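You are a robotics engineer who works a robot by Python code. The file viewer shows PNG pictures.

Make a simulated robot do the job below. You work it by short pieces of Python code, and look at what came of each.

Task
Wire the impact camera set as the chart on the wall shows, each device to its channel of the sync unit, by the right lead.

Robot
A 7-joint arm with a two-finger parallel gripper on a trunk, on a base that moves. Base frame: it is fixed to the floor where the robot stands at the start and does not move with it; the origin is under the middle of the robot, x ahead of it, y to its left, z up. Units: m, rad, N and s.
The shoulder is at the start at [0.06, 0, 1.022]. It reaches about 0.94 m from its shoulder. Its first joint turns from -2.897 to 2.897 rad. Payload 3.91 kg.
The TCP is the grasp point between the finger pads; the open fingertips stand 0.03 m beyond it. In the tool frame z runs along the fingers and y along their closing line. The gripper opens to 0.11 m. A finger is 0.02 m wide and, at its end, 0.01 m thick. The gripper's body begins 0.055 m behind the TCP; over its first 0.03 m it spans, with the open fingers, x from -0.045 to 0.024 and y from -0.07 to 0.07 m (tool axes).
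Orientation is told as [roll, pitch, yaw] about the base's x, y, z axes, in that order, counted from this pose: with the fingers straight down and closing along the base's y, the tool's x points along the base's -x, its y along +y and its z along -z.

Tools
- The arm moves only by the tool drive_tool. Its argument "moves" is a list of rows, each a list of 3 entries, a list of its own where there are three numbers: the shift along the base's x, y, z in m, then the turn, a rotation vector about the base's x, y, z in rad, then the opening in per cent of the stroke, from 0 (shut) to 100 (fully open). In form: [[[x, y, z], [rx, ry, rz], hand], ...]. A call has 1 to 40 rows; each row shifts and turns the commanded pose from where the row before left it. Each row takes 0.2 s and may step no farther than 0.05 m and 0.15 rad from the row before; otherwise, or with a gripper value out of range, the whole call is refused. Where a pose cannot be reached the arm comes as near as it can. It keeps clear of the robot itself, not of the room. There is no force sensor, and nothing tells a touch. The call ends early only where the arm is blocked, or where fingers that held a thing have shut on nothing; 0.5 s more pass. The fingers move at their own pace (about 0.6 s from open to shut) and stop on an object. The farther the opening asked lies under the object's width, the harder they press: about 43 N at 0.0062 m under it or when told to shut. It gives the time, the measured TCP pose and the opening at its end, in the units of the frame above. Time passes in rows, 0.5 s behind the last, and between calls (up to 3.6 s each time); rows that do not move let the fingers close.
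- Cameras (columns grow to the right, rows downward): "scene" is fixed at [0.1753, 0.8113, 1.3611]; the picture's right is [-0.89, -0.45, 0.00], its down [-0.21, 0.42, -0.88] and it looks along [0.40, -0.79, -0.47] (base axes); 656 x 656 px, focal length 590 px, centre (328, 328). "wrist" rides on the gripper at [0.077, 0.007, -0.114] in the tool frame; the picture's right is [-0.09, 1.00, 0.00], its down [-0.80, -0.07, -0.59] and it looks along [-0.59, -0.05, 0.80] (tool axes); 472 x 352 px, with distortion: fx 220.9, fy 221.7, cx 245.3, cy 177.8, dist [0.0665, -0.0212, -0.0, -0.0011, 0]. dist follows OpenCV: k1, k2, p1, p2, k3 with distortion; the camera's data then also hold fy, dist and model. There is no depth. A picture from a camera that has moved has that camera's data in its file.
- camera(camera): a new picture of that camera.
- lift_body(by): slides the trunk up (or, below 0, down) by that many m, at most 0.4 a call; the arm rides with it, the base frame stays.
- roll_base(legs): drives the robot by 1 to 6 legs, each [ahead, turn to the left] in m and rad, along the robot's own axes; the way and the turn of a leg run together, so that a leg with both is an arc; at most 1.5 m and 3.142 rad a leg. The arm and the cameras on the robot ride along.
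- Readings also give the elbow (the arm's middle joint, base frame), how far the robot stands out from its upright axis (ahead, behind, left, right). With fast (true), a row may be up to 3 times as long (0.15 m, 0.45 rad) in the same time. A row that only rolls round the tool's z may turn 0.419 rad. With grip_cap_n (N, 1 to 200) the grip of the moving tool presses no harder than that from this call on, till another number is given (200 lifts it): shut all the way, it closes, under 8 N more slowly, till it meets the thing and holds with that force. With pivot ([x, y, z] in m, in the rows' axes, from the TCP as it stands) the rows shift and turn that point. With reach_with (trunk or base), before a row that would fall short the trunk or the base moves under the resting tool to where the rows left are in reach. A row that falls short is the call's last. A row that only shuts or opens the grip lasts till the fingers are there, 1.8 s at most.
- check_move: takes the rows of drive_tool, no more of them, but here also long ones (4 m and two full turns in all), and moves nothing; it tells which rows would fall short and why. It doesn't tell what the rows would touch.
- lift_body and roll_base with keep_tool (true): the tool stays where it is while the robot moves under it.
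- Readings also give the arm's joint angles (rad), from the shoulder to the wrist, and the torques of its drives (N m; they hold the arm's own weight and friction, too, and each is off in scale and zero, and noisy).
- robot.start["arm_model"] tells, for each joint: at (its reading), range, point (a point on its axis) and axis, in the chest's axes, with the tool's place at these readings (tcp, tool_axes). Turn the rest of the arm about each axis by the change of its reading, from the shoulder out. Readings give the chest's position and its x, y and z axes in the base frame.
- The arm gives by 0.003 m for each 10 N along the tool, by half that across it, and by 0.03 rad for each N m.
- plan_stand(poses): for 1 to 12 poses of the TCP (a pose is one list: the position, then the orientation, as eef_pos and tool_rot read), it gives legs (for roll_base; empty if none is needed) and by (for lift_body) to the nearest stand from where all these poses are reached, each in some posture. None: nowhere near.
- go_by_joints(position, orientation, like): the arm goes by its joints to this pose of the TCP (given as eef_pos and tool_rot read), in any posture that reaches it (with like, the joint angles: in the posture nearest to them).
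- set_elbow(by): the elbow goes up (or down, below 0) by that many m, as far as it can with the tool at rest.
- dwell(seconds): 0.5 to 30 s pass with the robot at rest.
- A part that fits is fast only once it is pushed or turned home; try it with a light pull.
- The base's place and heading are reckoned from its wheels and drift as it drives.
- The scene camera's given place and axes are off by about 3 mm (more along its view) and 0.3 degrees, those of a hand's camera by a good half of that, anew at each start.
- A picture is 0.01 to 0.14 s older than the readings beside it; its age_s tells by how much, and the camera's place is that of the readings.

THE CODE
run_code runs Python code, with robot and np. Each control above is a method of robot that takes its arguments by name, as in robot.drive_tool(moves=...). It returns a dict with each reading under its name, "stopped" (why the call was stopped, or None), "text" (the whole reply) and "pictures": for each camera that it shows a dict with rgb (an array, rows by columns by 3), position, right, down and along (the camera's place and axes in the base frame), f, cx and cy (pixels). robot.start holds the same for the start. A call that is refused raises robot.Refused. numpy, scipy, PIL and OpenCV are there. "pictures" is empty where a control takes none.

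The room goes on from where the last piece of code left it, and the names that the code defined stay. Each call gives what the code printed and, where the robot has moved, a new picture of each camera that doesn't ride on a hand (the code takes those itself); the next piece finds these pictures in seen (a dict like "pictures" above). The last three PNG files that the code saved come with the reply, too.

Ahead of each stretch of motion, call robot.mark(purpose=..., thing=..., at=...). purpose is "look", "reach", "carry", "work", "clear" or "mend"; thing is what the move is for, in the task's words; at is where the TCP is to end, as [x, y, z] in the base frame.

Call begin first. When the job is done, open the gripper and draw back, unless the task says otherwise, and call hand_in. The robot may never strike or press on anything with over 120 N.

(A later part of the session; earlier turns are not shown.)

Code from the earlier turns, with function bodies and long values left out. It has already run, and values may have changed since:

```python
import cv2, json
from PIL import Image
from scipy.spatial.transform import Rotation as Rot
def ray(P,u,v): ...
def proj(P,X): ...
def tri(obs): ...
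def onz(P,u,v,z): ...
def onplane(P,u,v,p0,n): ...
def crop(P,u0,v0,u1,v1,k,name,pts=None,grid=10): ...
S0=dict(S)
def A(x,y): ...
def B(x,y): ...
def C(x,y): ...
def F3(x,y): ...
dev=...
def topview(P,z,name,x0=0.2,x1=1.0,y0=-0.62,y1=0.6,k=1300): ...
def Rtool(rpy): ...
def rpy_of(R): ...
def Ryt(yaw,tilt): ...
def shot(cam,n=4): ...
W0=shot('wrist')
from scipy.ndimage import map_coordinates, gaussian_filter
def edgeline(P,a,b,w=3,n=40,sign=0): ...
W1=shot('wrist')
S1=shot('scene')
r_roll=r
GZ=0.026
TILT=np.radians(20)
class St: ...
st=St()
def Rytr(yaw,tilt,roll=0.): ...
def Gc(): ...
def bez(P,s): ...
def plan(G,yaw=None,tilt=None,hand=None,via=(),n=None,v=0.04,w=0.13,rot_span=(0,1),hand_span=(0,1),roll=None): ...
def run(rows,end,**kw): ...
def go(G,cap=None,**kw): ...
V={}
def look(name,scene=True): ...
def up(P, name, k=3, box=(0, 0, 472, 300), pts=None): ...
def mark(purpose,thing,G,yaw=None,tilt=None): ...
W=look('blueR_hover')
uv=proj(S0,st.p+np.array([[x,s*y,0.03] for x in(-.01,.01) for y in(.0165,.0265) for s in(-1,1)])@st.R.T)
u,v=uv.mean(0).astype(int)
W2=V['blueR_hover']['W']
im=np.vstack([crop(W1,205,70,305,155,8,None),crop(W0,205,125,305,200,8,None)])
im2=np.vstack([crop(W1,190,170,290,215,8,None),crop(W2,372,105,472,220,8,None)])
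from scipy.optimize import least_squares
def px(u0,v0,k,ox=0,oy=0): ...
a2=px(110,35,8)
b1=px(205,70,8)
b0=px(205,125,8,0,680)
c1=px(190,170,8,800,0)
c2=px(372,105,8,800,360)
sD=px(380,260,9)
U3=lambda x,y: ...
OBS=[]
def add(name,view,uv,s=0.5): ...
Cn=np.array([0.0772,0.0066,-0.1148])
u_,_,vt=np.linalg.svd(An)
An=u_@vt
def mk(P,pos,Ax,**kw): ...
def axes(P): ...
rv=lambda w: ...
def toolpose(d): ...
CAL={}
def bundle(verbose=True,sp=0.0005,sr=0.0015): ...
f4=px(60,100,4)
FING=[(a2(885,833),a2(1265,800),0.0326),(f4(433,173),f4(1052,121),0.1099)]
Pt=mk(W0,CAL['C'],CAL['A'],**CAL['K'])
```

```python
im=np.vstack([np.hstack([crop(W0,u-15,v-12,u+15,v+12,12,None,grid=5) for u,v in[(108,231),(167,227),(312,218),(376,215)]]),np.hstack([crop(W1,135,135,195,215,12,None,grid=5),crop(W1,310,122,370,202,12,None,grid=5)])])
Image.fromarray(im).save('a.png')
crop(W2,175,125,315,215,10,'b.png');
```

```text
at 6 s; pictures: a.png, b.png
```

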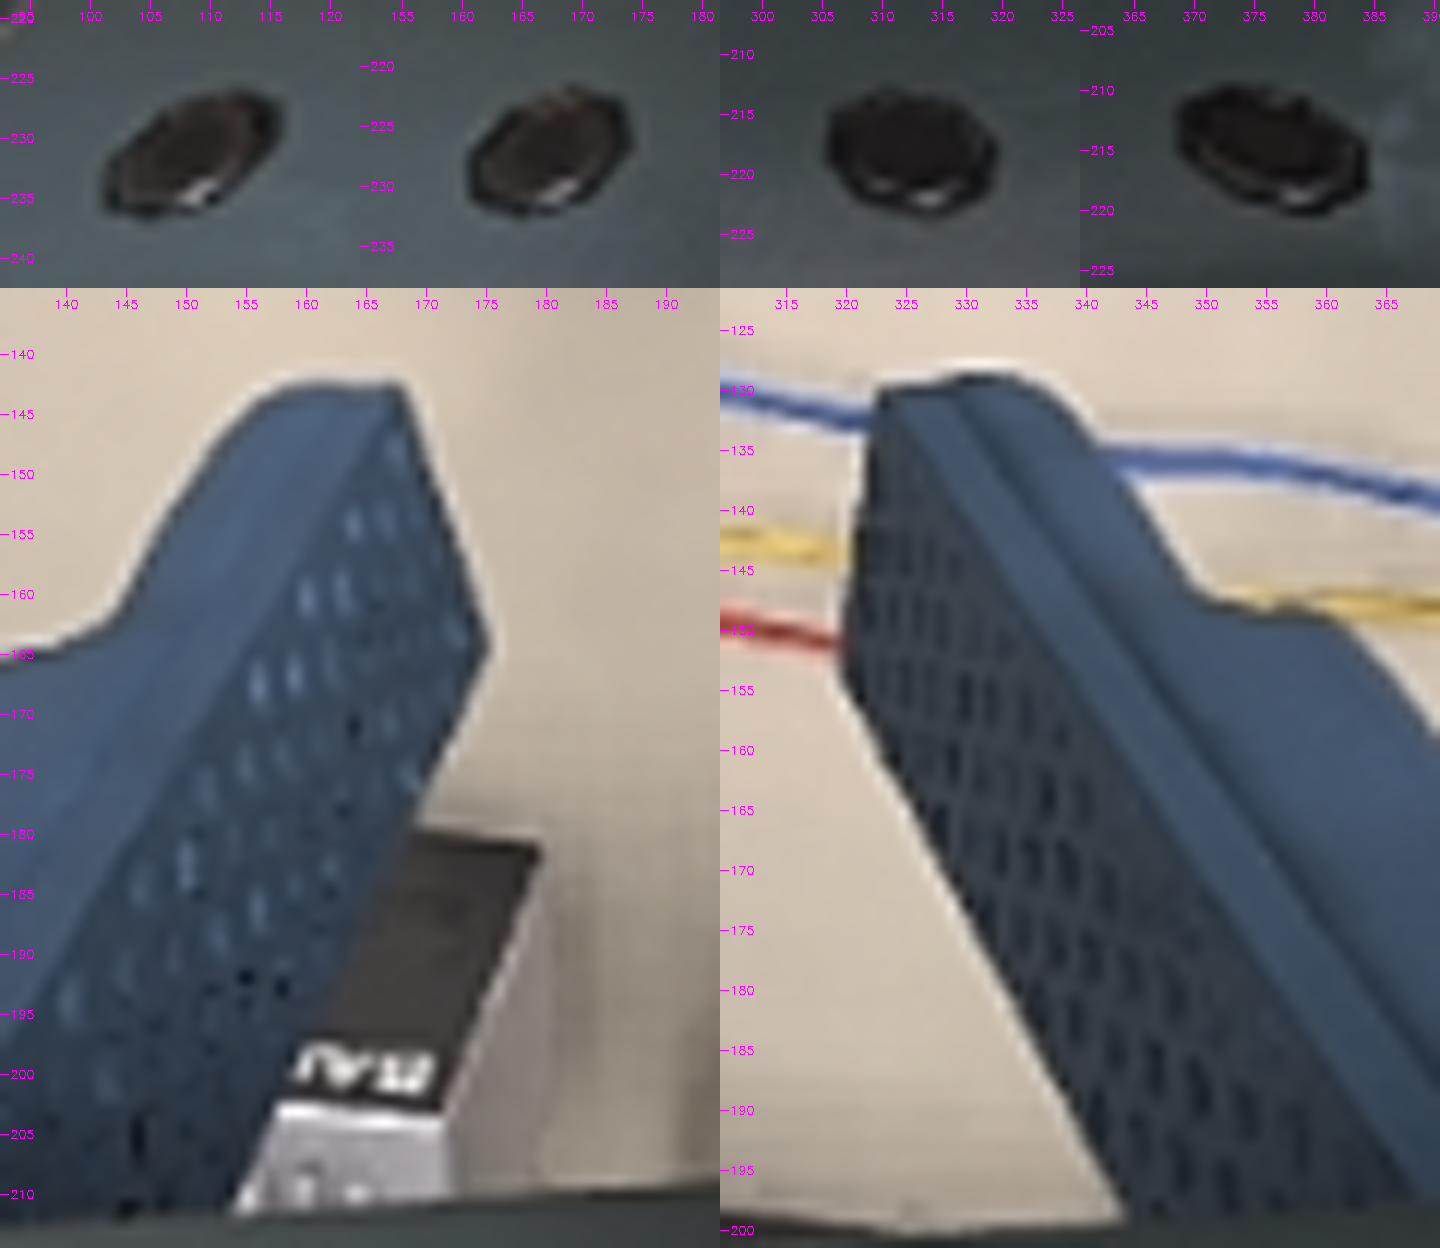

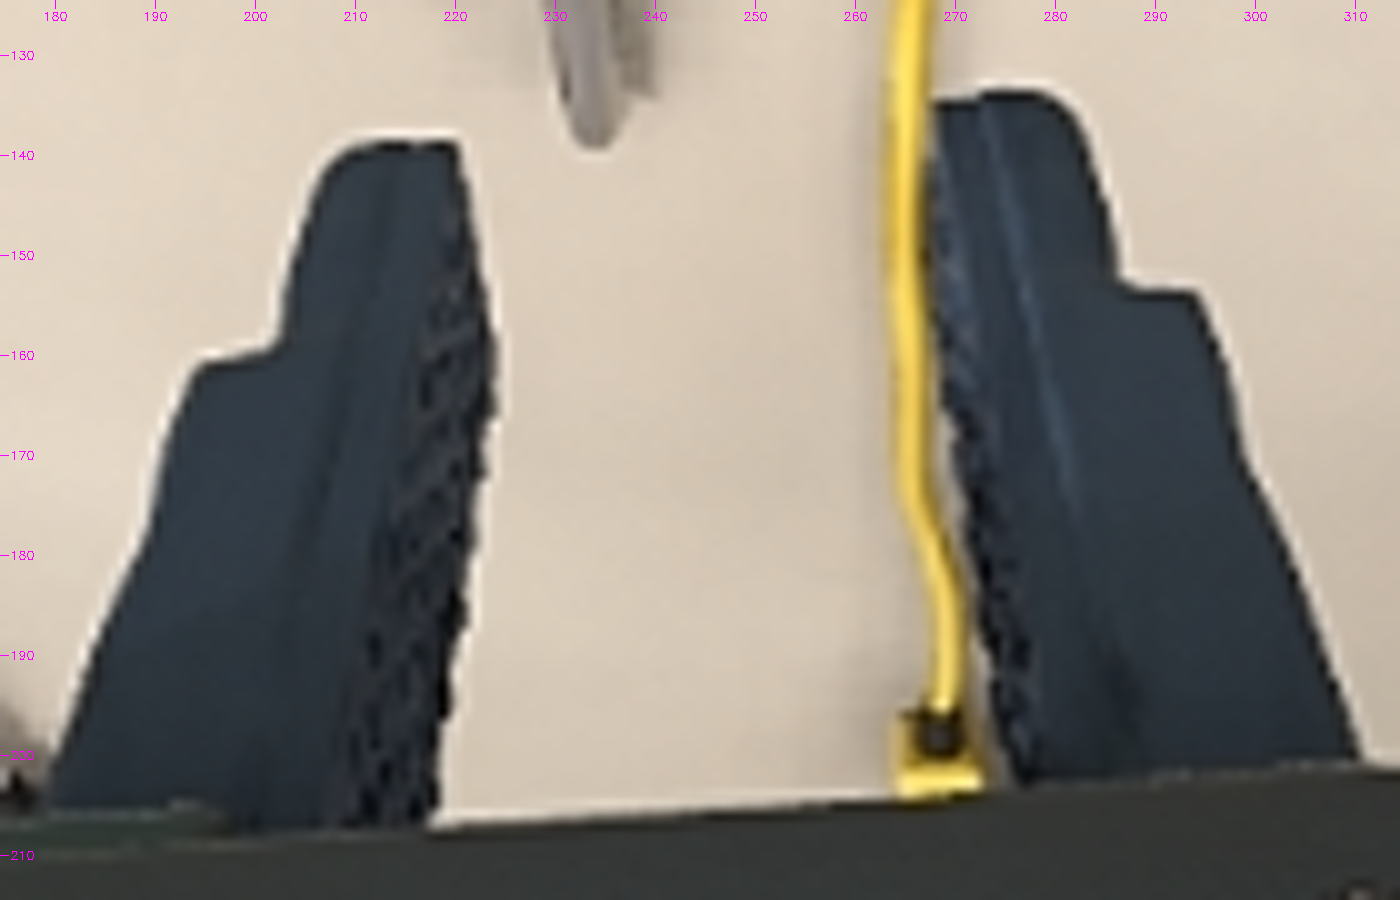

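```python
fl=px(135,135,12,0,288); fr_=px(310,122,12,720,288); f2=px(175,125,10)
scr=[px(93,219,12)(191,154),px(152,215,12,360)(548,153),px(297,206,12,720)(911,154),px(361,203,12,1080)(1272,151)]
TUV=np.array([fl(403,382),fr_(877,388),fl(492,648),fr_(837,666),f2(459,141),f2(930,102),fl(236,1212),fr_(1124,1218)]+scr)
TSG=np.array([.25,.25,.35,.35,.25,.4,.4,.4,.25,.25,.25,.25])[:,None]
def toolpts(g):
    xw,e,zp,z1,z2,xs,zs,y1,y2=g; h=.05495+e; h2=.0163+e
    return np.array([[xw,-h,zp],[xw,h,zp],[-xw,-h,zp],[-xw,h,zp],[xw,-h2,zp],[xw,h2,zp],[-xw,-h,z1],[-xw,h,z2],[xs,-y2,zs],[xs,-y1,zs],[xs,y1,zs],[xs,y2,zs]])
OBS[:]=[o for o in OBS if not(o[0]=='p_yR' and o[1]=='blueR_hover')]
from scipy.sparse import lil_matrix
def bundle(verbose=True,sp=0.0005,sr=0.0015):
    views=sorted({o[1] for o in OBS}-{'S'}); names=sorted({o[0] for o in OBS})
    zc={'t':0.803,'p':0.81,'s':0.846}
    X0=[]
    for n in names:
        o=[o for o in OBS if o[0]==n][0]; P=S0 if o[1]=='S' else V[o[1]]['W']; X0.append(CAL['X'][n] if n in CAL['X'] else onz(P,*o[2],zc.get(n[0],0.88)))
    TP={v:toolpose(V[v]) for v in views}
    ng=31
    x0=np.concatenate([np.zeros(16),[0.803,0.007,0.043,np.radians(-14.8),0.734,0.0498],[.0093,0,.027,-.02,-.02,.024,-.06,.023,.045],np.zeros(6*len(views)),np.ravel(X0)])
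    byv={v:[o for o in OBS if o[1]==v] for v in views+['S']}
    idx={v:[names.index(o[0]) for o in byv[v]] for v in byv}; uv={v:np.array([o[2] for o in byv[v]]) for v in byv}; sg={v:np.array([o[3] for o in byv[v]])[:,None] for v in byv}
    AS=axes(S0); kind=np.array([n[0] for n in names]); si=[names.index(f's_s{i}') for i in range(1,6)]
    def cams(x):
        C=Cn+x[0:3]; A=rv(x[3:6])@An; K=dict(f=220.9*(1+x[12]),fy=221.7*(1+x[12]),cx=244.8+x[13],cy=177.3+x[14])
        out={'S':mk(S0,S0['position']+x[6:9],rv(x[9:12])@AS,f=590.2*(1+x[15]),cx=327.5,cy=327.5)}; tp={}
        E=x[ng:ng+6*len(views)].reshape(-1,6); RE=Rot.from_rotvec(E[:,3:]).as_matrix()
        for i,v in enumerate(views):
            p=TP[v][0]+E[i,:3]; R=RE[i]@TP[v][1]; tp[v]=(p,R)
            out[v]=mk(V[v]['W'],p+R@C,R@A,**K)
        return out,C,A,K,tp
    def f(x):
        cs,C,A,K,tp=cams(x); X=x[ng+6*len(views):].reshape(-1,3); res=[]
        for v in byv: res.append(((np.atleast_2d(proj(cs[v],X[idx[v]]))-uv[v])/sg[v]).ravel())
        res+= [x[0:3]/0.002,x[3:6]/0.004,x[6:9]/0.004,x[9:12]/0.005,[x[12]/0.003,x[13]/.7,x[14]/.7,x[15]/0.003,(x[17]-0.007)/0.001,x[23]/0.0003]]
        for i,v in enumerate(views):
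            e=x[ng+6*i:ng+6*i+6]; k=3 if v=='start' else 1; res+=[e[:3]/(sp*np.array([k,k,1])),e[3:]/sr]
        nn=np.array([np.cos(x[19]),np.sin(x[19]),0]); tt=np.array([-nn[1],nn[0],0])
        res+=[(X[kind=='t',2]-x[16])/.0007,(X[kind=='p',2]-x[16]-x[17])/.0005,(X[kind=='s',2]-x[16]-x[18])/.0001,(X[kind=='s']@nn-x[20])/.0003,(-np.diff(X[si]@tt)-x[21])/.00005,np.diff(X[si]@nn)/.00005]
        res.append((proj(mk(W0,C,A,**K),toolpts(x[22:31]))-TUV)/TSG)
        return np.concatenate([np.ravel(r) for r in res])
    sol=least_squares(f,x0,x_scale='jac',loss='soft_l1',f_scale=2,max_nfev=25,ftol=1e-5); x=sol.x
    sd=np.sqrt(np.diag(np.linalg.pinv(sol.jac.T@sol.jac,rcond=1e-18)))
    cs,C,A,K,tp=cams(x); X=x[ng+6*len(views):].reshape(-1,3)
    CAL.update(cs=cs,C=C,A=A,K=K,tp=tp,X=dict(zip(names,X)),zt=x[16],hp=x[17],hs=x[18],yaw=x[19],d=x[20],pitch=x[21],g=x[22:31])
    print('cost',round(sol.cost,1),'n',len(sol.fun)-len(x))
    print('mount mm',(x[:3]*1e3).round(2),(sd[:3]*1e3).round(2),'deg',np.degrees(x[3:6]).round(2),np.degrees(sd[3:6]).round(2)); print('scene mm',(x[6:9]*1e3).round(1),'deg',np.degrees(x[9:12]).round(2),'K',x[12:16]); print('zt,hp,hs,yaw,d,pitch',x[16:22],np.degrees(x[19]).round(2),(sd[16:22]*1e3).round(2)); print('finger',x[22:25],x[27:31])
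    if verbose:
        for v in byv:
            e=np.atleast_2d(proj(cs[v],X[idx[v]]))-uv[v]; print(v,'rms',np.sqrt((e**2).mean()).round(2),[(o[0],np.round(q,1)) for o,q in zip(byv[v],e) if np.abs(q).max()>1], (x[ng+6*views.index(v):][:6]*1e3).round(1) if v!='S' else '')
bundle()
for c in 'bgr':
    a,b=CAL['X'][f'p_{c}Rtip'],CAL['X'][f'p_{c}Rboot']; print(c,a,b,np.linalg.norm(a-b),np.degrees(np.arctan2(*(a-b)[1::-1])))
P2=CAL['cs']['blueR_hover']
for h in(.013,.014):
    q=[onz(P2,*a2(*x),CAL['zt']+h-.001) for x in[(880,500),(988,492),(916,697),(1024,693),(1464,265),(1620,258),(1453,518),(1582,503)]]
    print(np.linalg.norm(q[0]-q[1]),np.linalg.norm(q[2]-q[3]),np.linalg.norm(q[0]-q[2]),np.mean(q[:4],0),np.linalg.norm(q[4]-q[5]),np.linalg.norm(q[5]-q[7]))
```

```text
cost 17.8 n 99
mount mm [ 3.73  0.75 -1.64] [0.57 0.4  1.88] deg [ 0.08 -0.13  0.02] [0.09 0.14 0.09]
scene mm [ 3.4  2.1 -3.3] deg [-0.1   0.18 -0.05] K [-0.0005  0.255   0.2187  0.0004]
zt,hp,hs,yaw,d,pitch [ 0.8018  0.0064  0.043  -0.2581  0.7347  0.0498] -14.79 [2.11 0.75 0.85 2.36 1.2  0.3 ]
finger [0.0096 0.0006 0.0294] [ 0.0236 -0.0646  0.0249  0.0453]
blueR_hover rms 0.21 [] [-0.1  0.2  0.1  0.3  0.3  1. ]
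rolled rms 0.14 [] [ 0.1 -0.2 -0.  -0.3 -0.5 -0.6]
start rms 0.19 [] [-1.   0.1 -0.1 -0.3  0.4  0.1]
S rms 0.22 [] 
b [ 0.472  -0.2997  0.8083] [ 0.4908 -0.2307  0.8082] 0.07154842185264451 -105.162525067709
g [ 0.4166 -0.2394  0.8079] [ 0.4283 -0.1851  0.8083] 0.05551716552367608 -102.20709376227647
r [ 0.544  -0.2821  0.8082] [ 0.5577 -0.2282  0.8082] 0.055574096459906124 -104.21313837828754
0.01193083748961751 0.013360986202886907 0.028122919742639862 [ 0.4837 -0.2569  0.8138] 0.015186387311639734 0.027783652963231542
0.011859736325830386 0.013281362147224812 0.02795532276342245 [ 0.484  -0.2562  0.8148] 0.015095884879390462 0.027618077825554685
at 6 s; pictures: none, as the robot has not moved
```

```python
def wcam(name):
    if name in CAL['cs']: return CAL['cs'][name]
    p,R=toolpose(V[name]); return mk(V[name]['W'],p+R@CAL['C'],R@CAL['A'],**CAL['K'])
def tpose(name): return CAL['tp'][name] if name in CAL['tp'] else toolpose(V[name])
def scam(name): 
    Q=dict(CAL['cs']['S']); Q['rgb']=V[name]['S']['rgb']; Q['flt']=V[name]['S']['flt']; return Q
def Gact(name):
    p,R=tpose(name); return p+R[:,2]*GZ
off=Gact('blueR_hover')-Gc(); print(off)
G=np.array([0.4837,-0.2568,0.8115])-0.6*off
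mark('reach','blue lead',G)
go(G,yaw=np.radians(-105.1),via=[G+[0,0,0.04],G+[0,0,0.02]],n=6,hand=27)
W=look('blueR_down')
P=wcam('blueR_down'); up(W,'a.png',pts=proj(P,list(CAL['X'].values())))
crop(W,190,85,300,210,9,'b.png',proj(P,[CAL['X']['p_bRtip'],CAL['X']['p_bRboot']]));
```

```text
[0.0001 0.001  0.0001]
rows 6 t 7.3 stopped None G [ 0.4837 -0.2574  0.8114] dpos(mm) [1.2 0.9 0.6] drot(mrad) [1.5 1.5 4.7] gap 0.0303
  q [0.199, 0.497, -0.367, 2.316, -0.555, 0.314, 1.84] tq [0.0, -14.72, -1.79, -3.11, -0.23, 0.23, 0.07] chest [0.1283, 0.0009, 1.0214]
 cam in cmd tool [  78.2148    6.3914 -115.7564] [-0.5906 -0.0503  0.8055] [-0.0843  0.9964  0.0005]
at 7 s; pictures: scene, a.png, b.png
```

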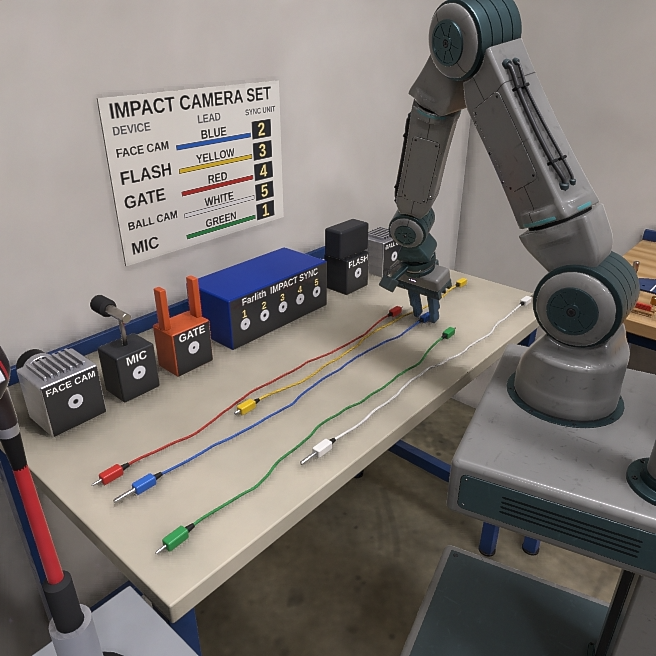

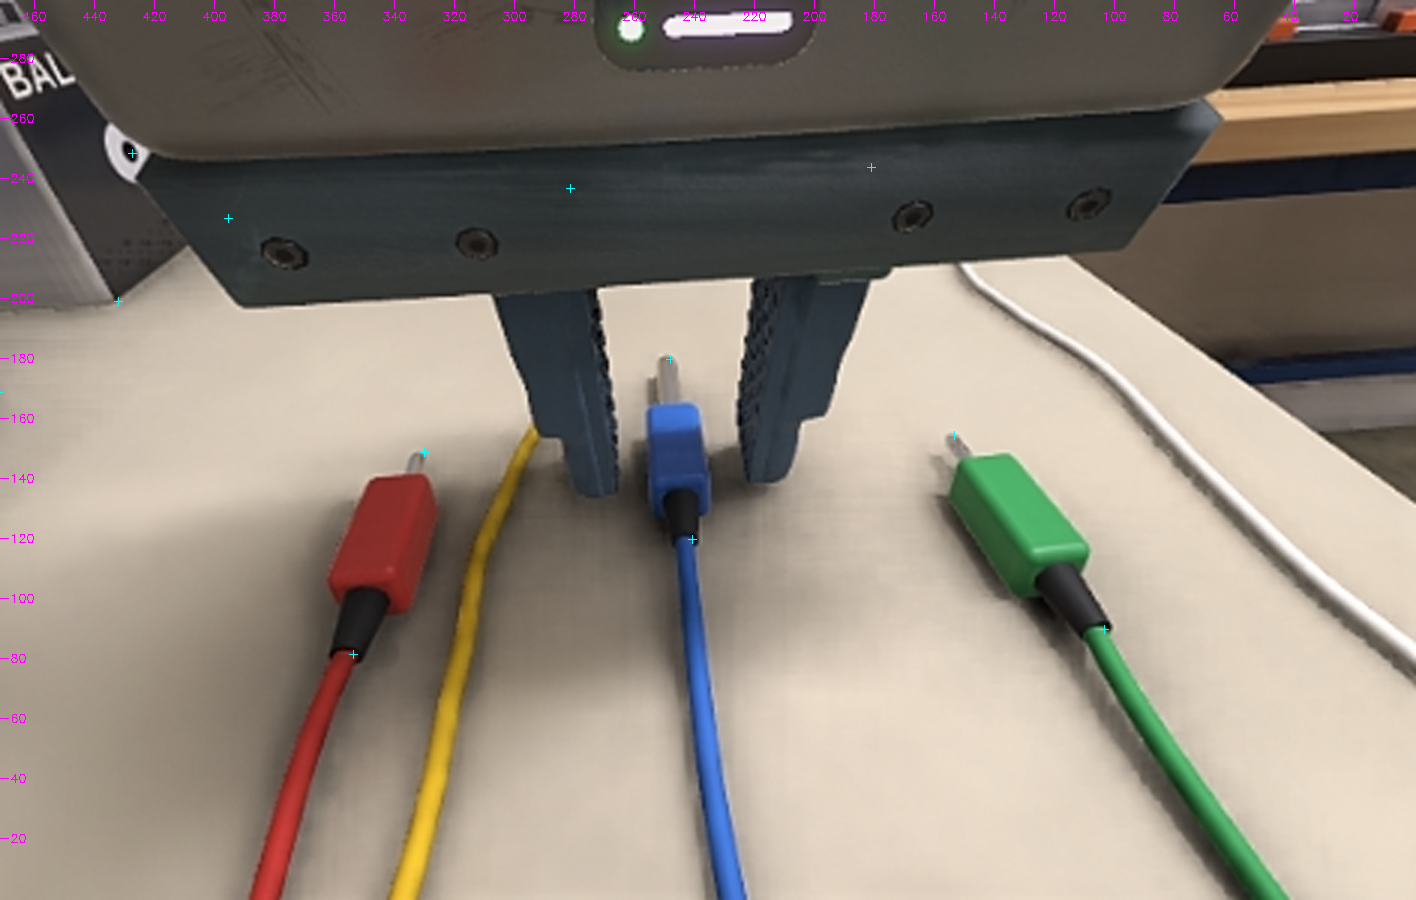

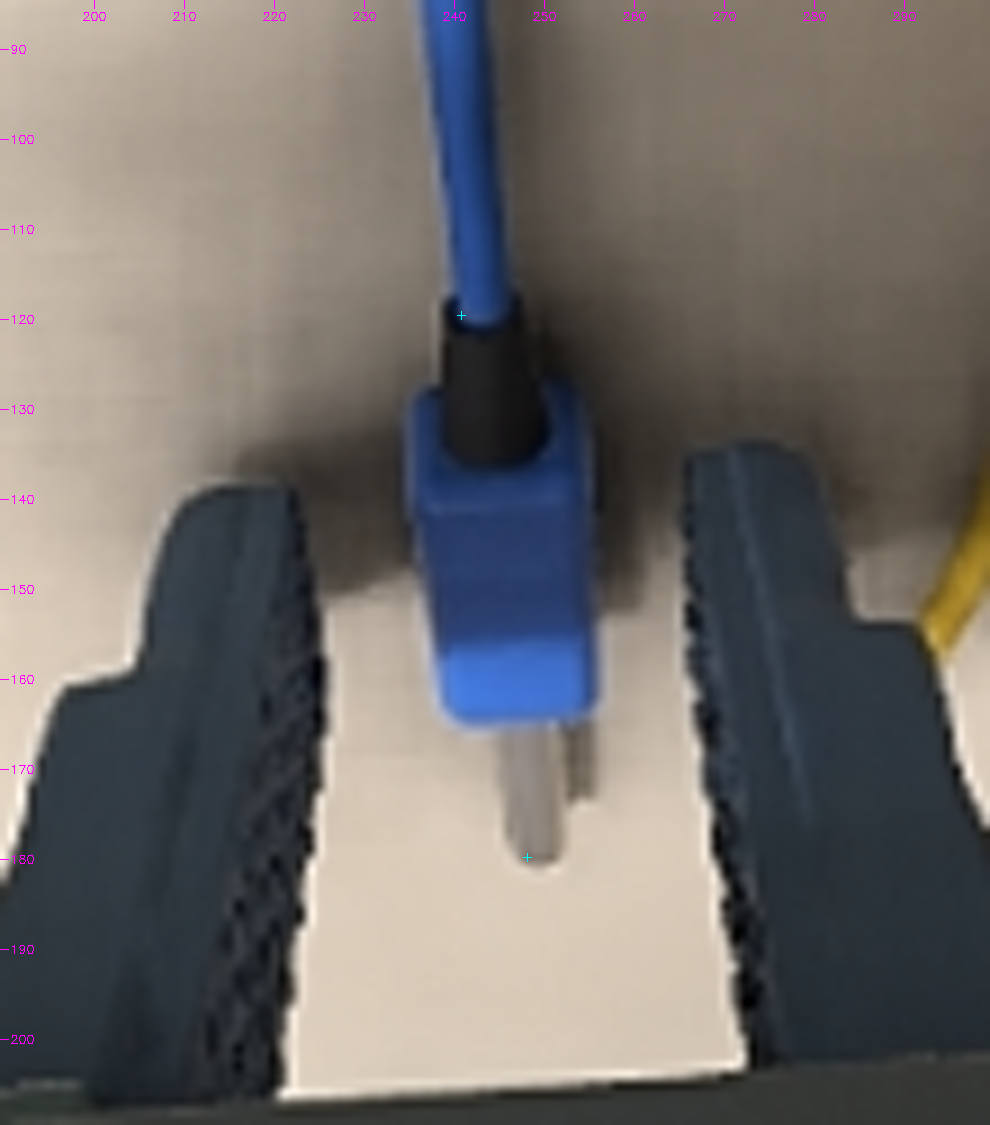

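```python
b9=px(190,85,9)
for nm,uv in [('p_bRtip',b9(537,863)),('p_bRboot',b9(482,311)),('p_rRtip',U3(418,452)),('p_rRboot',U3(346,657)),('p_gRtip',U3(951,435)),('p_gRboot',U3(1097,631))]: add(nm,'blueR_down',uv,.5)
add('t_ballL','blueR_down',U3(116,303),1); add('s_ball','blueR_down',U3(130,151),.8)
bundle()
p,R=tpose('blueR_down'); print('lowest corner over table',(p+R@[.0096,0,CAL['g'][2]])[2]-CAL['zt'],Gact('blueR_down')-Gc(),Rot.from_matrix(R@st.R.T).as_rotvec())
Image.fromarray(np.hstack([crop(W,90,75,170,165,10,None),crop(W,305,70,385,160,10,None)])).save('a.png')
```

```text
cost 21.4 n 115
mount mm [ 3.78  0.65 -1.9 ] [0.56 0.39 1.89] deg [ 0.07 -0.15  0.01] [0.09 0.14 0.09]
scene mm [ 4.1  2.3 -3.2] deg [-0.11  0.16 -0.06] K [-0.0001  0.1822  0.1702  0.0004]
zt,hp,hs,yaw,d,pitch [ 0.8022  0.0064  0.0432 -0.2583  0.735   0.0498] -14.8 [2.01 0.72 0.82 2.35 1.11 0.3 ]
finger [0.0096 0.0006 0.029 ] [ 0.024  -0.0652  0.0247  0.045 ]
blueR_down rms 0.24 [] [-0.7  0.1 -0.1  0.4  0.   0.2]
blueR_hover rms 0.19 [] [ 0.4  0.2  0.2  0.1 -0.   0.9]
rolled rms 0.14 [] [ 0.2 -0.3  0.  -0.4 -0.8 -0.6]
start rms 0.19 [] [-0.8 -0.1 -0.1 -0.3  0.3  0. ]
S rms 0.24 [] 
lowest corner over table 0.003488581203342056 [0.0002 0.0013 0.0004] [0.0026 0.0013 0.0045]
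at 7 s; pictures: a.png
```

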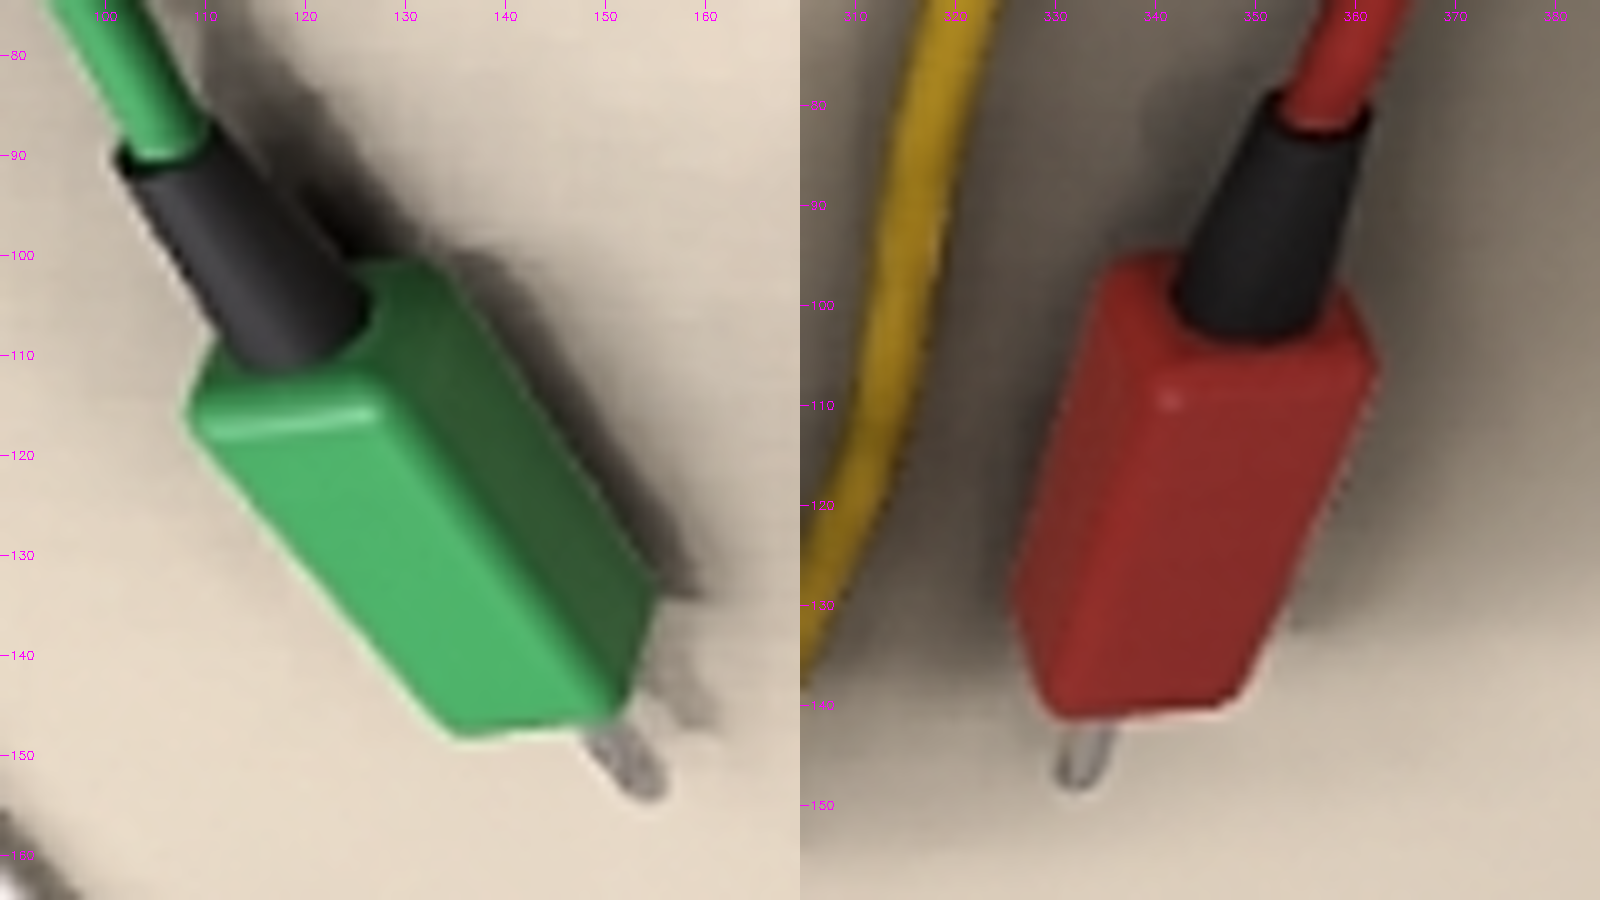

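```python
from scipy.spatial import ConvexHull
def fib(n):
    i=np.arange(n)+.5; z=1-2*i/n; t=np.pi*(1+5**.5)*i; r=np.sqrt(1-z*z); return np.stack([r*np.cos(t),r*np.sin(t),z],1)
_o=np.array([[np.cos(a)*np.cos(b),np.sin(a)*np.cos(b),np.sin(b)] for a in np.linspace(0,np.pi/2,6) for b in np.linspace(0,np.pi/2,6)])
SG=np.array([[a,b,c] for a in(-1,1) for b in(-1,1) for c in(-1,1)])
SN=np.concatenate([_o*s for s in SG]); SC=np.repeat(SG,len(_o),0)
ang=np.linspace(0,2*np.pi,32,endpoint=False); CI=np.stack([0*ang,np.cos(ang),np.sin(ang)],1); EX=np.array([1.,0,0])
DIM=np.array([.030,.014,.014,.002,.012,.0042,.003])
PIN={'b':(.030,.00318),'w':(.030,.00318),'r':(.014,.00175),'g':(.014,.00175),'y':(.0095,.00275)}
def parts(D,c):
    L,Wd,H,r,bl,r1,r2=D; pl,pr=PIN[c]
    return [SC*(np.array([L,Wd,H])/2-r)+SN*r, np.vstack([CI*r1-EX*L/2,CI*r2-EX*(L/2+bl)]), np.vstack([CI*pr+EX*L/2,CI*pr+EX*(L/2+pl-1.3*pr)])]
def Rplug(yaw,pitch,roll): return Rot.from_euler('ZYX',[yaw,-pitch,roll]).as_matrix()   # pitch>0: nose up
def fitplug(P,c,x0,free=(0,1,3),D=None,fitD=False,masks=(),ws=(5,3,2,1.5,1.5),prior=None,R_out=np.eye(3),show=None):
    # x = centre(3), yaw, pitch, roll
    x=np.concatenate([x0,DIM if D is None else D]).astype(float); fr=list(free)+(list(range(6,13)) if fitD else []); xi=x.copy()
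    img=P['flt']
    def pts(x): 
        R=R_out@Rplug(*x[3:6]); return [proj(P,x[:3]+q@R.T) for q in parts(x[6:],c)]
    for w in ws:
        U=pts(x); H=[ConvexHull(u).vertices for u in U]; polys=[u[h].astype(np.float32) for u,h in zip(U,H)]; Sm=[]
        for k in range(3):
            h=H[k]; u=U[k]; acc=0
            for i,j in zip(h,np.roll(h,-1)):
                ln=np.linalg.norm(u[j]-u[i]); 
                if ln<1e-6: continue
                d=(u[j]-u[i])/ln; nn=np.array([d[1],-d[0]])
                ss=np.arange(acc,ln,1.0); acc=(acc-ln)%1.0
                if k==1 and i>=32 and j>=32: continue
                if k==2 and (i>=32)==(j>=32): continue
                for s in ss:
                    q=u[i]+d*s; qt=(float(q[0]),float(q[1]))
                    if k==0 and cv2.pointPolygonTest(polys[1],qt,True)>-1.5: continue
                    if k==2 and cv2.pointPolygonTest(polys[0],qt,True)>-2: continue
                    if any(cv2.pointPolygonTest(m,qt,True)>-1.0 for m in masks): continue
                    ts=np.arange(-w-.5,w+.51,.1); qq=q+ts[:,None]*nn
                    vals=np.stack([map_coordinates(img[...,ch],[qq[:,1],qq[:,0]],order=1,mode='nearest') for ch in range(3)],1)
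                    g=np.linalg.norm(vals[10:]-vals[:-10],axis=1); tm=ts[5:-5]; gw=g*np.exp(-.5*(tm/w)**2); m=np.argmax(gw)
                    if g[m]<10 or m in(0,len(g)-1): continue
                    sel=(np.abs(tm-tm[m])<1)&(g>.5*g[m]); t=((g[sel]-.5*g[m])*tm[sel]).sum()/(g[sel]-.5*g[m]).sum()
                    Sm.append((k,i,j,s/ln,*nn,*(q+t*nn)))
        Sm=np.array(Sm); ofs=np.cumsum([0]+[len(u) for u in U])[Sm[:,0].astype(int)]; I=Sm[:,1].astype(int)+ofs; J=Sm[:,2].astype(int)+ofs
        def f(y):
            z=x.copy(); z[fr]=y; u=np.vstack(pts(z)); q=u[I]*(1-Sm[:,3:4])+u[J]*Sm[:,3:4]; r=((q-Sm[:,6:8])*Sm[:,4:6]).sum(1)
            return r if prior is None else np.concatenate([r,(z[:6]-xi[:6])/np.array(prior)*.3])
        sol=least_squares(f,x[fr],loss='soft_l1',f_scale=.3,x_scale=np.array([.001]*3+[.03]*3+[.001]*7)[fr]); x[fr]=sol.x
    rms=np.median(np.abs(sol.fun[:len(Sm)]))
    im=None
    if show:
        U=pts(x); cu=np.vstack(U); cu=((cu.min(0)+cu.max(0))/2).astype(int); u0,v0=np.clip(cu-45,0,[382,262]); k=show
        im=crop(P,u0,v0,u0+90,v0+90,k,None)
        for u in U: cv2.polylines(im,[((u[ConvexHull(u).vertices]-[u0,v0]+.5)*k).astype(np.int32)],True,(0,255,255),1)
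        for q in Sm[:,6:8]: cv2.circle(im,tuple(((q-[u0,v0]+.5)*k).astype(int).tolist()),1,(255,0,255),-1)
    return x,rms,len(Sm),im
ims=[]
for v in('blueR_hover','blueR_down'):
  row=[]
  for c in 'gbr':
    a,b=CAL['X'][f'p_{c}Rtip'],CAL['X'][f'p_{c}Rboot']; d=(a-b)/np.linalg.norm(a-b); ce=b+d*.027; ce[2]=CAL['zt']+CAL['hp']
    x,rms,n,im=fitplug(wcam(v),c,[*ce,np.arctan2(d[1],d[0]),0,0],fitD=True,show=5); row.append(im)
    print(v,c,x[:3],np.degrees(x[3]).round(2),(x[6:]*1e3).round(2),rms.round(2),n)
  ims.append(np.hstack(row))
Image.fromarray(np.vstack(ims)).save('a.png')
```

```text
blueR_hover g [ 0.4256 -0.2111  0.8087] -102.82 [ 26.56  14.64  20.88   3.57 105.01   6.25   1.41] 0.29 298
blueR_hover b [ 0.4926 -0.2239  0.8087] -106.0 [     -34.43       14.28        7.34       11.9  -4587130.72        5.08
   418794.86] 0.43 174
blueR_hover r [ 0.5568 -0.2348  0.8087] -108.19 [     -11.18       12.27        8.75       -1.02 -8992265.37        6.76
 -1122577.78] 0.59 158
blueR_down g [ 0.4239 -0.2111  0.8087] -101.67 [28.86 13.24 13.73  1.88 93.43  4.05  1.04] 0.21 307
blueR_down b [ 0.4862 -0.2468  0.8087] -103.4 [11.39 17.33  6.47 32.1  -1.73  5.9   6.52] 0.45 95
blueR_down r [ 0.5514 -0.2538  0.8087] -103.7 [      30.08       13.9        13.89        2.95 -4791875.61        4.31
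   138519.13] 0.13 146
at 7 s; pictures: a.png
```

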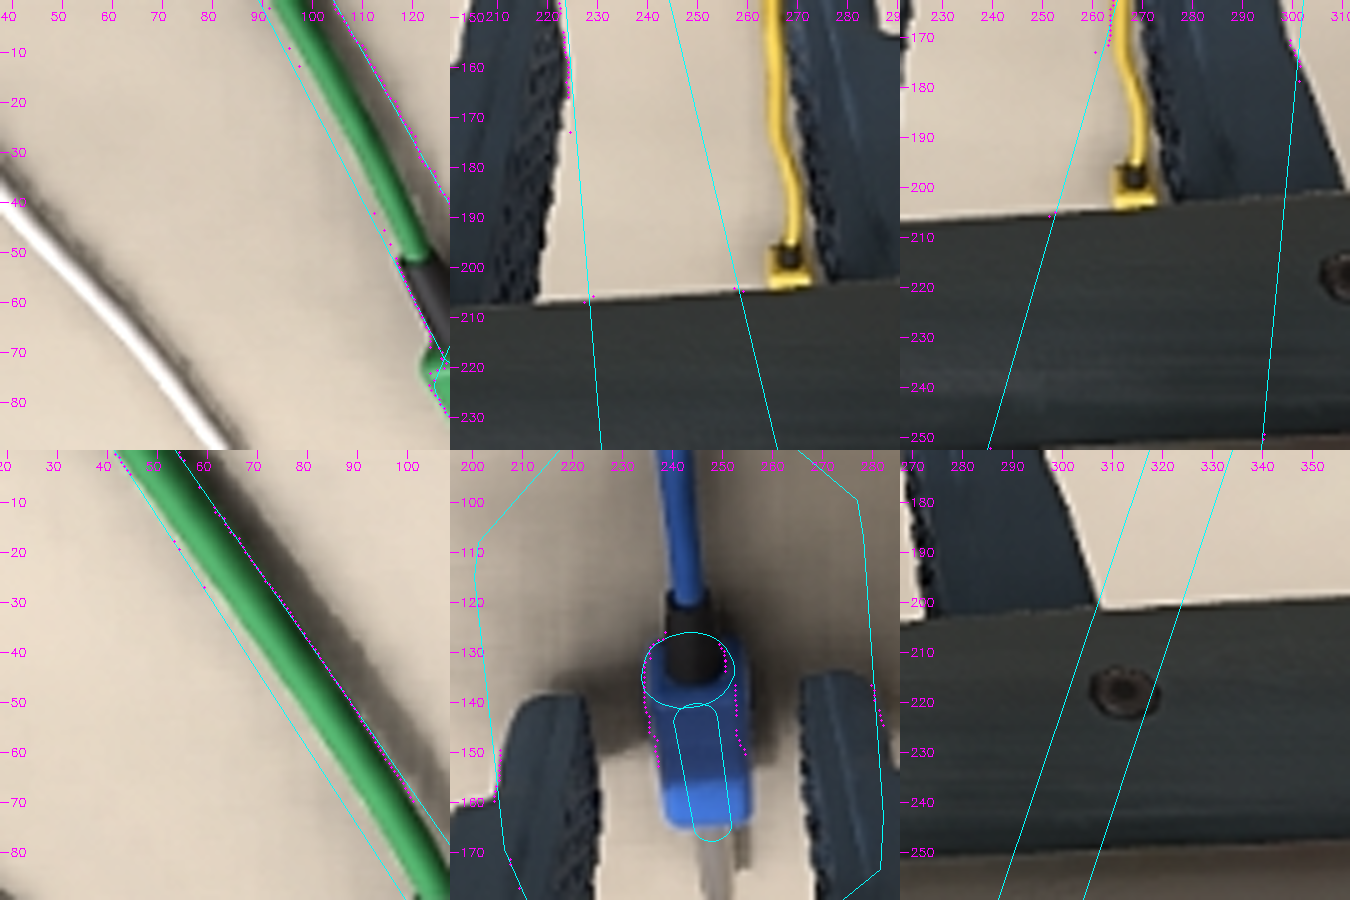

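```python
DIM=np.array([.030,.014,.014,.0025,.012,.0042,.003])
def parts(D,c):
    L,Wd,H,r,bl,r1,r2=D; pl,pr=PIN[c]
    return [SC*(np.array([L,Wd,H])/2-r)+SN*r, np.vstack([CI*r1-EX*L/2,CI*r2-EX*(L/2+bl)]), np.vstack([CI*pr+EX*L/2,CI*pr+EX*(L/2+pl-1.3*pr)]), CI*.002-EX*(L/2+bl)]
def fitplug(P,c,x0,free=(0,1,3),D=None,fitD=False,masks=(),ws=(4,3,2,1.5,1.5),prior=None,R_out=np.eye(3),show=None,held=False):
    x=np.concatenate([x0,DIM if D is None else D]).astype(float); fr=list(free)+(list(range(6,13)) if fitD else []); xi=x.copy()
    img=P['flt']; pri=np.concatenate([[.02]*3+[.3]*3 if prior is None else prior,[.0005]*7])
    def pts(x): 
        R=R_out@Rplug(*x[3:6]); return [proj(P,x[:3]+q@R.T) for q in parts(x[6:],c)]
    for w in ws:
        U=pts(x); H=[ConvexHull(u).vertices for u in U]; polys=[u[h].astype(np.float32) for u,h in zip(U,H)]; Sm=[]
        fw=U[0].mean(0)-U[3].mean(0); fw/=np.linalg.norm(fw)
        for k in range(4):
            h=H[k]; u=U[k]; acc=0; step=.5 if k==3 else 1.
            for i,j in zip(h,np.roll(h,-1)):
                ln=np.linalg.norm(u[j]-u[i]); 
                if ln<1e-6: continue
                d=(u[j]-u[i])/ln; nn=np.array([d[1],-d[0]])
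                ss=np.arange(acc,ln,step); acc=(acc-ln)%step
                if k==1 and i>=32 and j>=32: continue
                if k==2 and (i>=32)==(j>=32): continue
                if k==3 and nn@fw<.7: continue
                for s in ss:
                    q=u[i]+d*s; qt=(float(q[0]),float(q[1]))
                    if k==0 and cv2.pointPolygonTest(polys[1],qt,True)>-1.5: continue
                    if k==2 and cv2.pointPolygonTest(polys[0],qt,True)>-2: continue
                    if any(cv2.pointPolygonTest(m,qt,True)>-1.0 for m in masks): continue
                    if held and k==0 and q[1]>135 and abs(nn@fw)<.6: continue
                    ts=np.arange(-w-.5,w+.51,.1); qq=q+ts[:,None]*nn
                    vals=np.stack([map_coordinates(img[...,ch],[qq[:,1],qq[:,0]],order=1,mode='nearest') for ch in range(3)],1)
                    dv=vals[10:]-vals[:-10]
                    if c!='w' and k in(0,3): dv=dv-0.6*dv.mean(1,keepdims=True)
                    g=np.linalg.norm(dv,axis=1); tm=ts[5:-5]; gw=g*np.exp(-.5*(tm/w)**2); m=np.argmax(gw)
                    if g[m]<8 or m in(0,len(g)-1): continue
                    sel=(np.abs(tm-tm[m])<1)&(g>.5*g[m]); t=((g[sel]-.5*g[m])*tm[sel]).sum()/(g[sel]-.5*g[m]).sum()
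                    Sm.append((k,i,j,s/ln,*nn,*(q+t*nn)))
        Sm=np.array(Sm); ofs=np.cumsum([0]+[len(u) for u in U])[Sm[:,0].astype(int)]; I=Sm[:,1].astype(int)+ofs; J=Sm[:,2].astype(int)+ofs
        def f(y):
            z=x.copy(); z[fr]=y; u=np.vstack(pts(z)); q=u[I]*(1-Sm[:,3:4])+u[J]*Sm[:,3:4]; r=((q-Sm[:,6:8])*Sm[:,4:6]).sum(1)
            return np.concatenate([r,(z-xi)/pri*.3])
        sol=least_squares(f,x[fr],loss='soft_l1' if w>2 else 'cauchy',f_scale=.4,x_scale=np.array([.001]*3+[.03]*3+[.001]*7)[fr]); x[fr]=sol.x
    rms=np.median(np.abs(sol.fun[:len(Sm)]))
    im=None
    if show:
        U=pts(x); cu=np.vstack(U); cu=((cu.min(0)+cu.max(0))/2).astype(int); u0,v0=np.clip(cu-45,0,[382,262]); k=show
        im=crop(P,u0,v0,u0+90,v0+90,k,None)
        for u in U: cv2.polylines(im,[((u[ConvexHull(u).vertices]-[u0,v0]+.5)*k).astype(np.int32)],True,(0,255,255),1)
        for q in Sm[:,6:8]: cv2.circle(im,tuple(((q-[u0,v0]+.5)*k).astype(int).tolist()),1,(255,0,255),-1)
    return x,rms,len(Sm),im
ims=[];Ds=[]
for v in('blueR_hover','blueR_down'):
  row=[]
  for c in 'gbr':
    a,b=CAL['X'][f'p_{c}Rtip'],CAL['X'][f'p_{c}Rboot']; d=(a-b)/np.linalg.norm(a-b); ce=b+d*.027; ce[2]=CAL['zt']+CAL['hp']
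    x,rms,n,im=fitplug(wcam(v),c,[*ce,np.arctan2(d[1],d[0]),0,0],fitD=True,show=5,ws=(2,1.5,1.5)); row.append(im); Ds.append(x[6:])
    print(v,c,x[:3],np.degrees(x[3]).round(2),(x[6:]*1e3).round(2),rms.round(2),n)
  ims.append(np.hstack(row))
Image.fromarray(np.vstack(ims)).save('a.png'); print(np.median(Ds,0)*1e3)
```

```text
blueR_hover g [ 0.4234 -0.2111  0.8087] -102.12 [29.55 13.64 13.91  2.45 12.28  4.39  2.8 ] 0.1 178
blueR_hover b [ 0.4844 -0.2563  0.8087] -105.51 [28.86 13.13 14.23  2.24 12.7   4.36  2.82] 0.13 153
blueR_hover r [ 0.5516 -0.2542  0.8087] -104.05 [29.62 13.55 13.9   2.59 12.37  4.4   2.87] 0.1 163
blueR_down g [ 0.4239 -0.2111  0.8087] -102.15 [29.48 13.79 14.07  2.66 12.03  4.41  2.78] 0.14 215
blueR_down b [ 0.4847 -0.2562  0.8087] -105.29 [29.59 13.86 13.61  2.7  12.42  4.3   2.77] 0.14 171
blueR_down r [ 0.5514 -0.2539  0.8087] -104.2 [29.67 13.75 13.92  2.75 12.19  4.3   2.83] 0.09 201
[29.5736 13.695  13.912   2.6228 12.3255  4.3775  2.8108]
at 7 s; pictures: a.png
```

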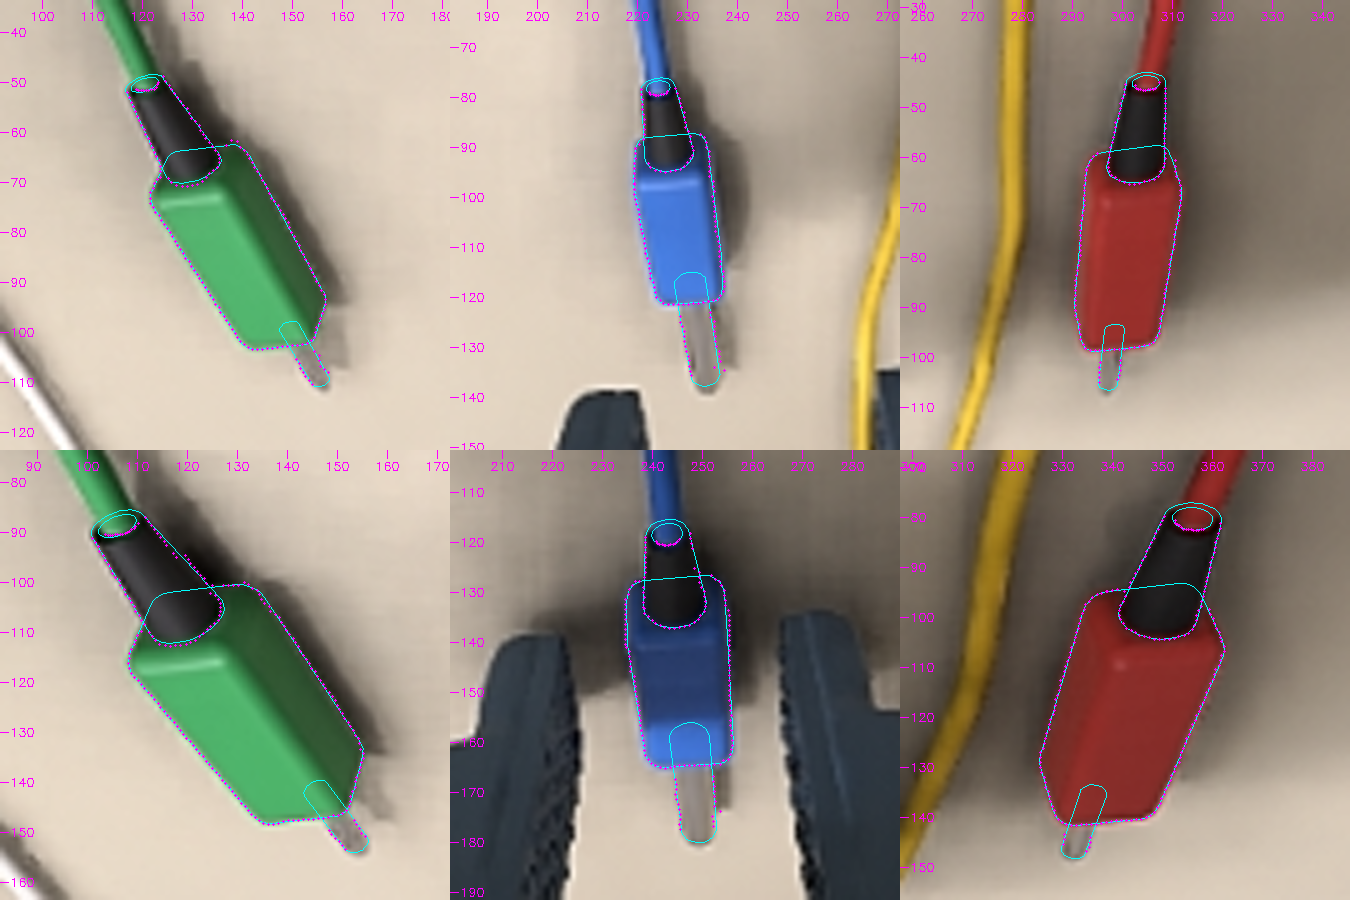

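```python
DIM=np.array([.0297,.0138,.0139,.0026,.0123,.00437,.0028])
def grip(G=None,yaw=None):
    rows,end=plan(Gc() if G is None else G,yaw=yaw,n=1)
    if G is None: rows=[]
    rows.append([[0,0,0],[0,0,0],0.]); end=end[:4]+(0.,)+end[5:]
    return run(rows,end)
G=Gc()+[0.0005,0,-0.0015]
mark('reach','blue lead',G)
grip(G)
W=look('blueR_grip')
def Rlev(tilt=None): return Rytr(0,TILT if tilt is None else tilt)   # tool axes in the levelled hand frame (x along the plug, z up)
def handcam(W):
    R=Rlev(); return mk(W,R@(CAL['C']-[0,0,GZ]),R@CAL['A'],**CAL['K'])   # origin at G
def inhand(name,c,x0,prior=(.003,.003,.0005,.05,.05,.01),show=7):
    x,rms,n,im=fitplug(handcam(V[name]['W']),c,x0,free=(0,1,2,3,4),prior=prior,show=show,held=True,ws=(3,2,1.5,1.5))
    print(name,'in hand mm',(x[:3]*1e3).round(2),'yaw,pitch deg',np.degrees(x[3:5]).round(2),'res',rms.round(2),n); return x[:6],im
z0=CAL['zt']+CAL['hp']-Gact('blueR_grip')[2]; print(z0)
xh,im=inhand('blueR_grip','b',[0,0,z0,0,0,0]); Image.fromarray(np.hstack([im,crop(W,200,105,290,195,7,None)])).save('a.png')
```

```text
rows 2 t 7.9 stopped None G [ 0.4842 -0.2574  0.8099] dpos(mm) [ 1.5  1.6 -0.3] drot(mrad) [1.5 1.5 4.7] gap 0.0128
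  q [0.199, 0.504, -0.367, 2.311, -0.553, 0.311, 1.841] tq [0.19, -14.89, -1.89, -3.28, -0.23, 0.16, 0.09] chest [0.1281, 0.0009, 1.0214]
 cam in cmd tool [  78.5532    7.4979 -116.3052] [-0.591  -0.0485  0.8053] [-0.0826  0.9966 -0.0006]
-0.0014963818609068369
blueR_grip in hand mm [ 0.36 -0.06 -1.69] yaw,pitch deg [0.36 0.61] res 0.11 109
at 8 s; pictures: scene, a.png
```

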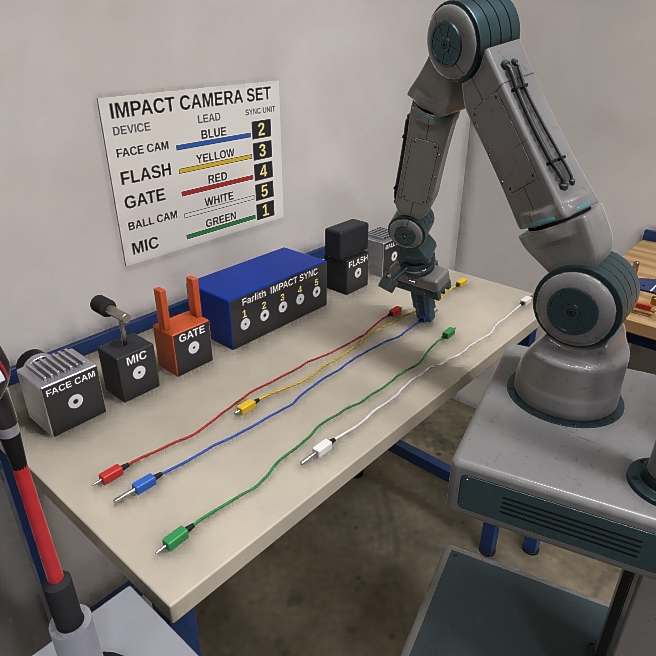

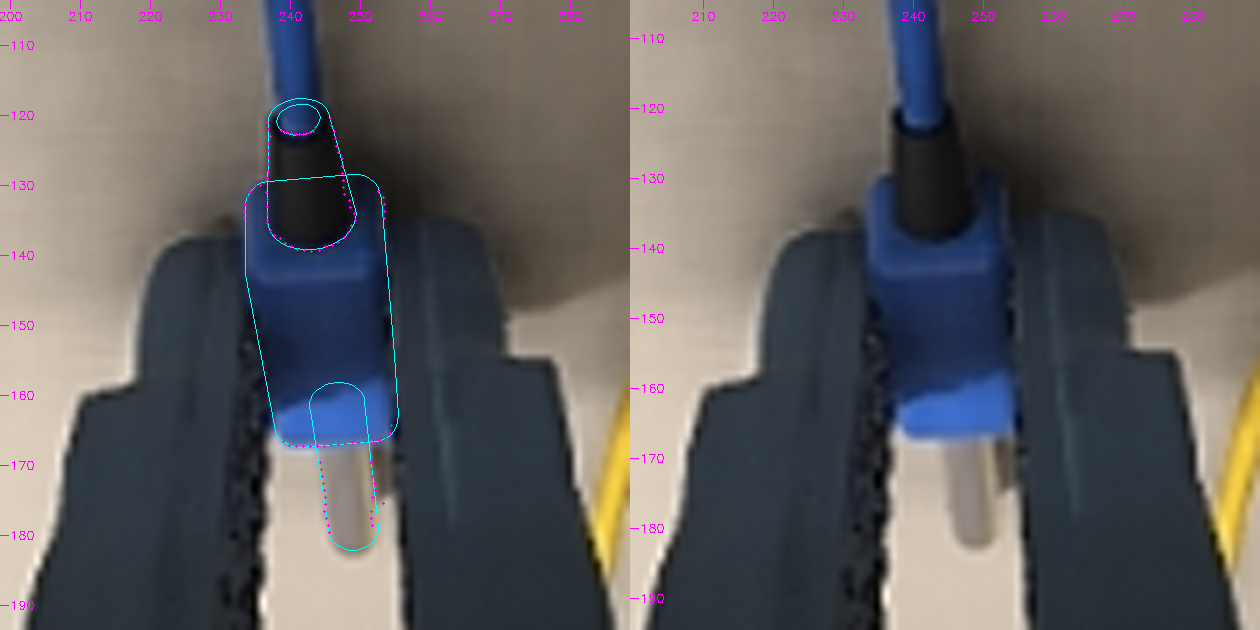

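```python
Z=np.array([0,0,1.])
def NT():
    n=np.array([np.cos(CAL['yaw']),np.sin(CAL['yaw']),0]); return n,np.array([-n[1],n[0],0])
nI,tI=NT()
G=CAL['X']['s_s2']-nI*(0.045+0.015)-Z*xh[2]-[0.0003,0.001,0]
g0=Gc()
rows,end=plan(G,yaw=CAL['yaw'],via=[g0+Z*0.10+tI*0.01,g0+Z*0.10+tI*0.10+nI*0.05,G-nI*0.04+Z*0.04-tI*0.02],rot_span=(0.1,0.95),v=0.03)
print(robot.check_move(moves=rows)['text'])
mark('carry','blue lead to channel 2',G,CAL['yaw'])
run(rows,end)
W=look('s2_pre'); P=wcam('s2_pre')
up(W,'a.png',pts=proj(P,[v for k,v in CAL['X'].items() if k[0]=='s']))
xh2,im=inhand('s2_pre','b',xh); Image.fromarray(np.hstack([im,crop(W,200,115,290,205,7,None)])).save('b.png')
```

```text
every row is in reach
rows 19 t 12.2 stopped None G [ 0.6887 -0.0357  0.8471] dpos(mm) [ 1.5 -0.6 -0.7] drot(mrad) [-1.  -3.8  6.3] gap 0.0128
  q [0.195, 0.482, 0.19, 2.112, -0.668, 0.262, 0.834] tq [-0.44, -16.59, 0.6, -4.52, -0.15, -0.28, 0.11] chest [0.1282, 0.0009, 1.021]
 cam in cmd tool [  76.5141    8.2554 -114.8938] [-0.594  -0.0478  0.8031] [-0.0813  0.9967 -0.0008]
s2_pre in hand mm [ 0.47 -0.03 -1.7 ] yaw,pitch deg [-0.43  1.02] res 0.14 113
at 12 s; pictures: scene, a.png, b.png
```

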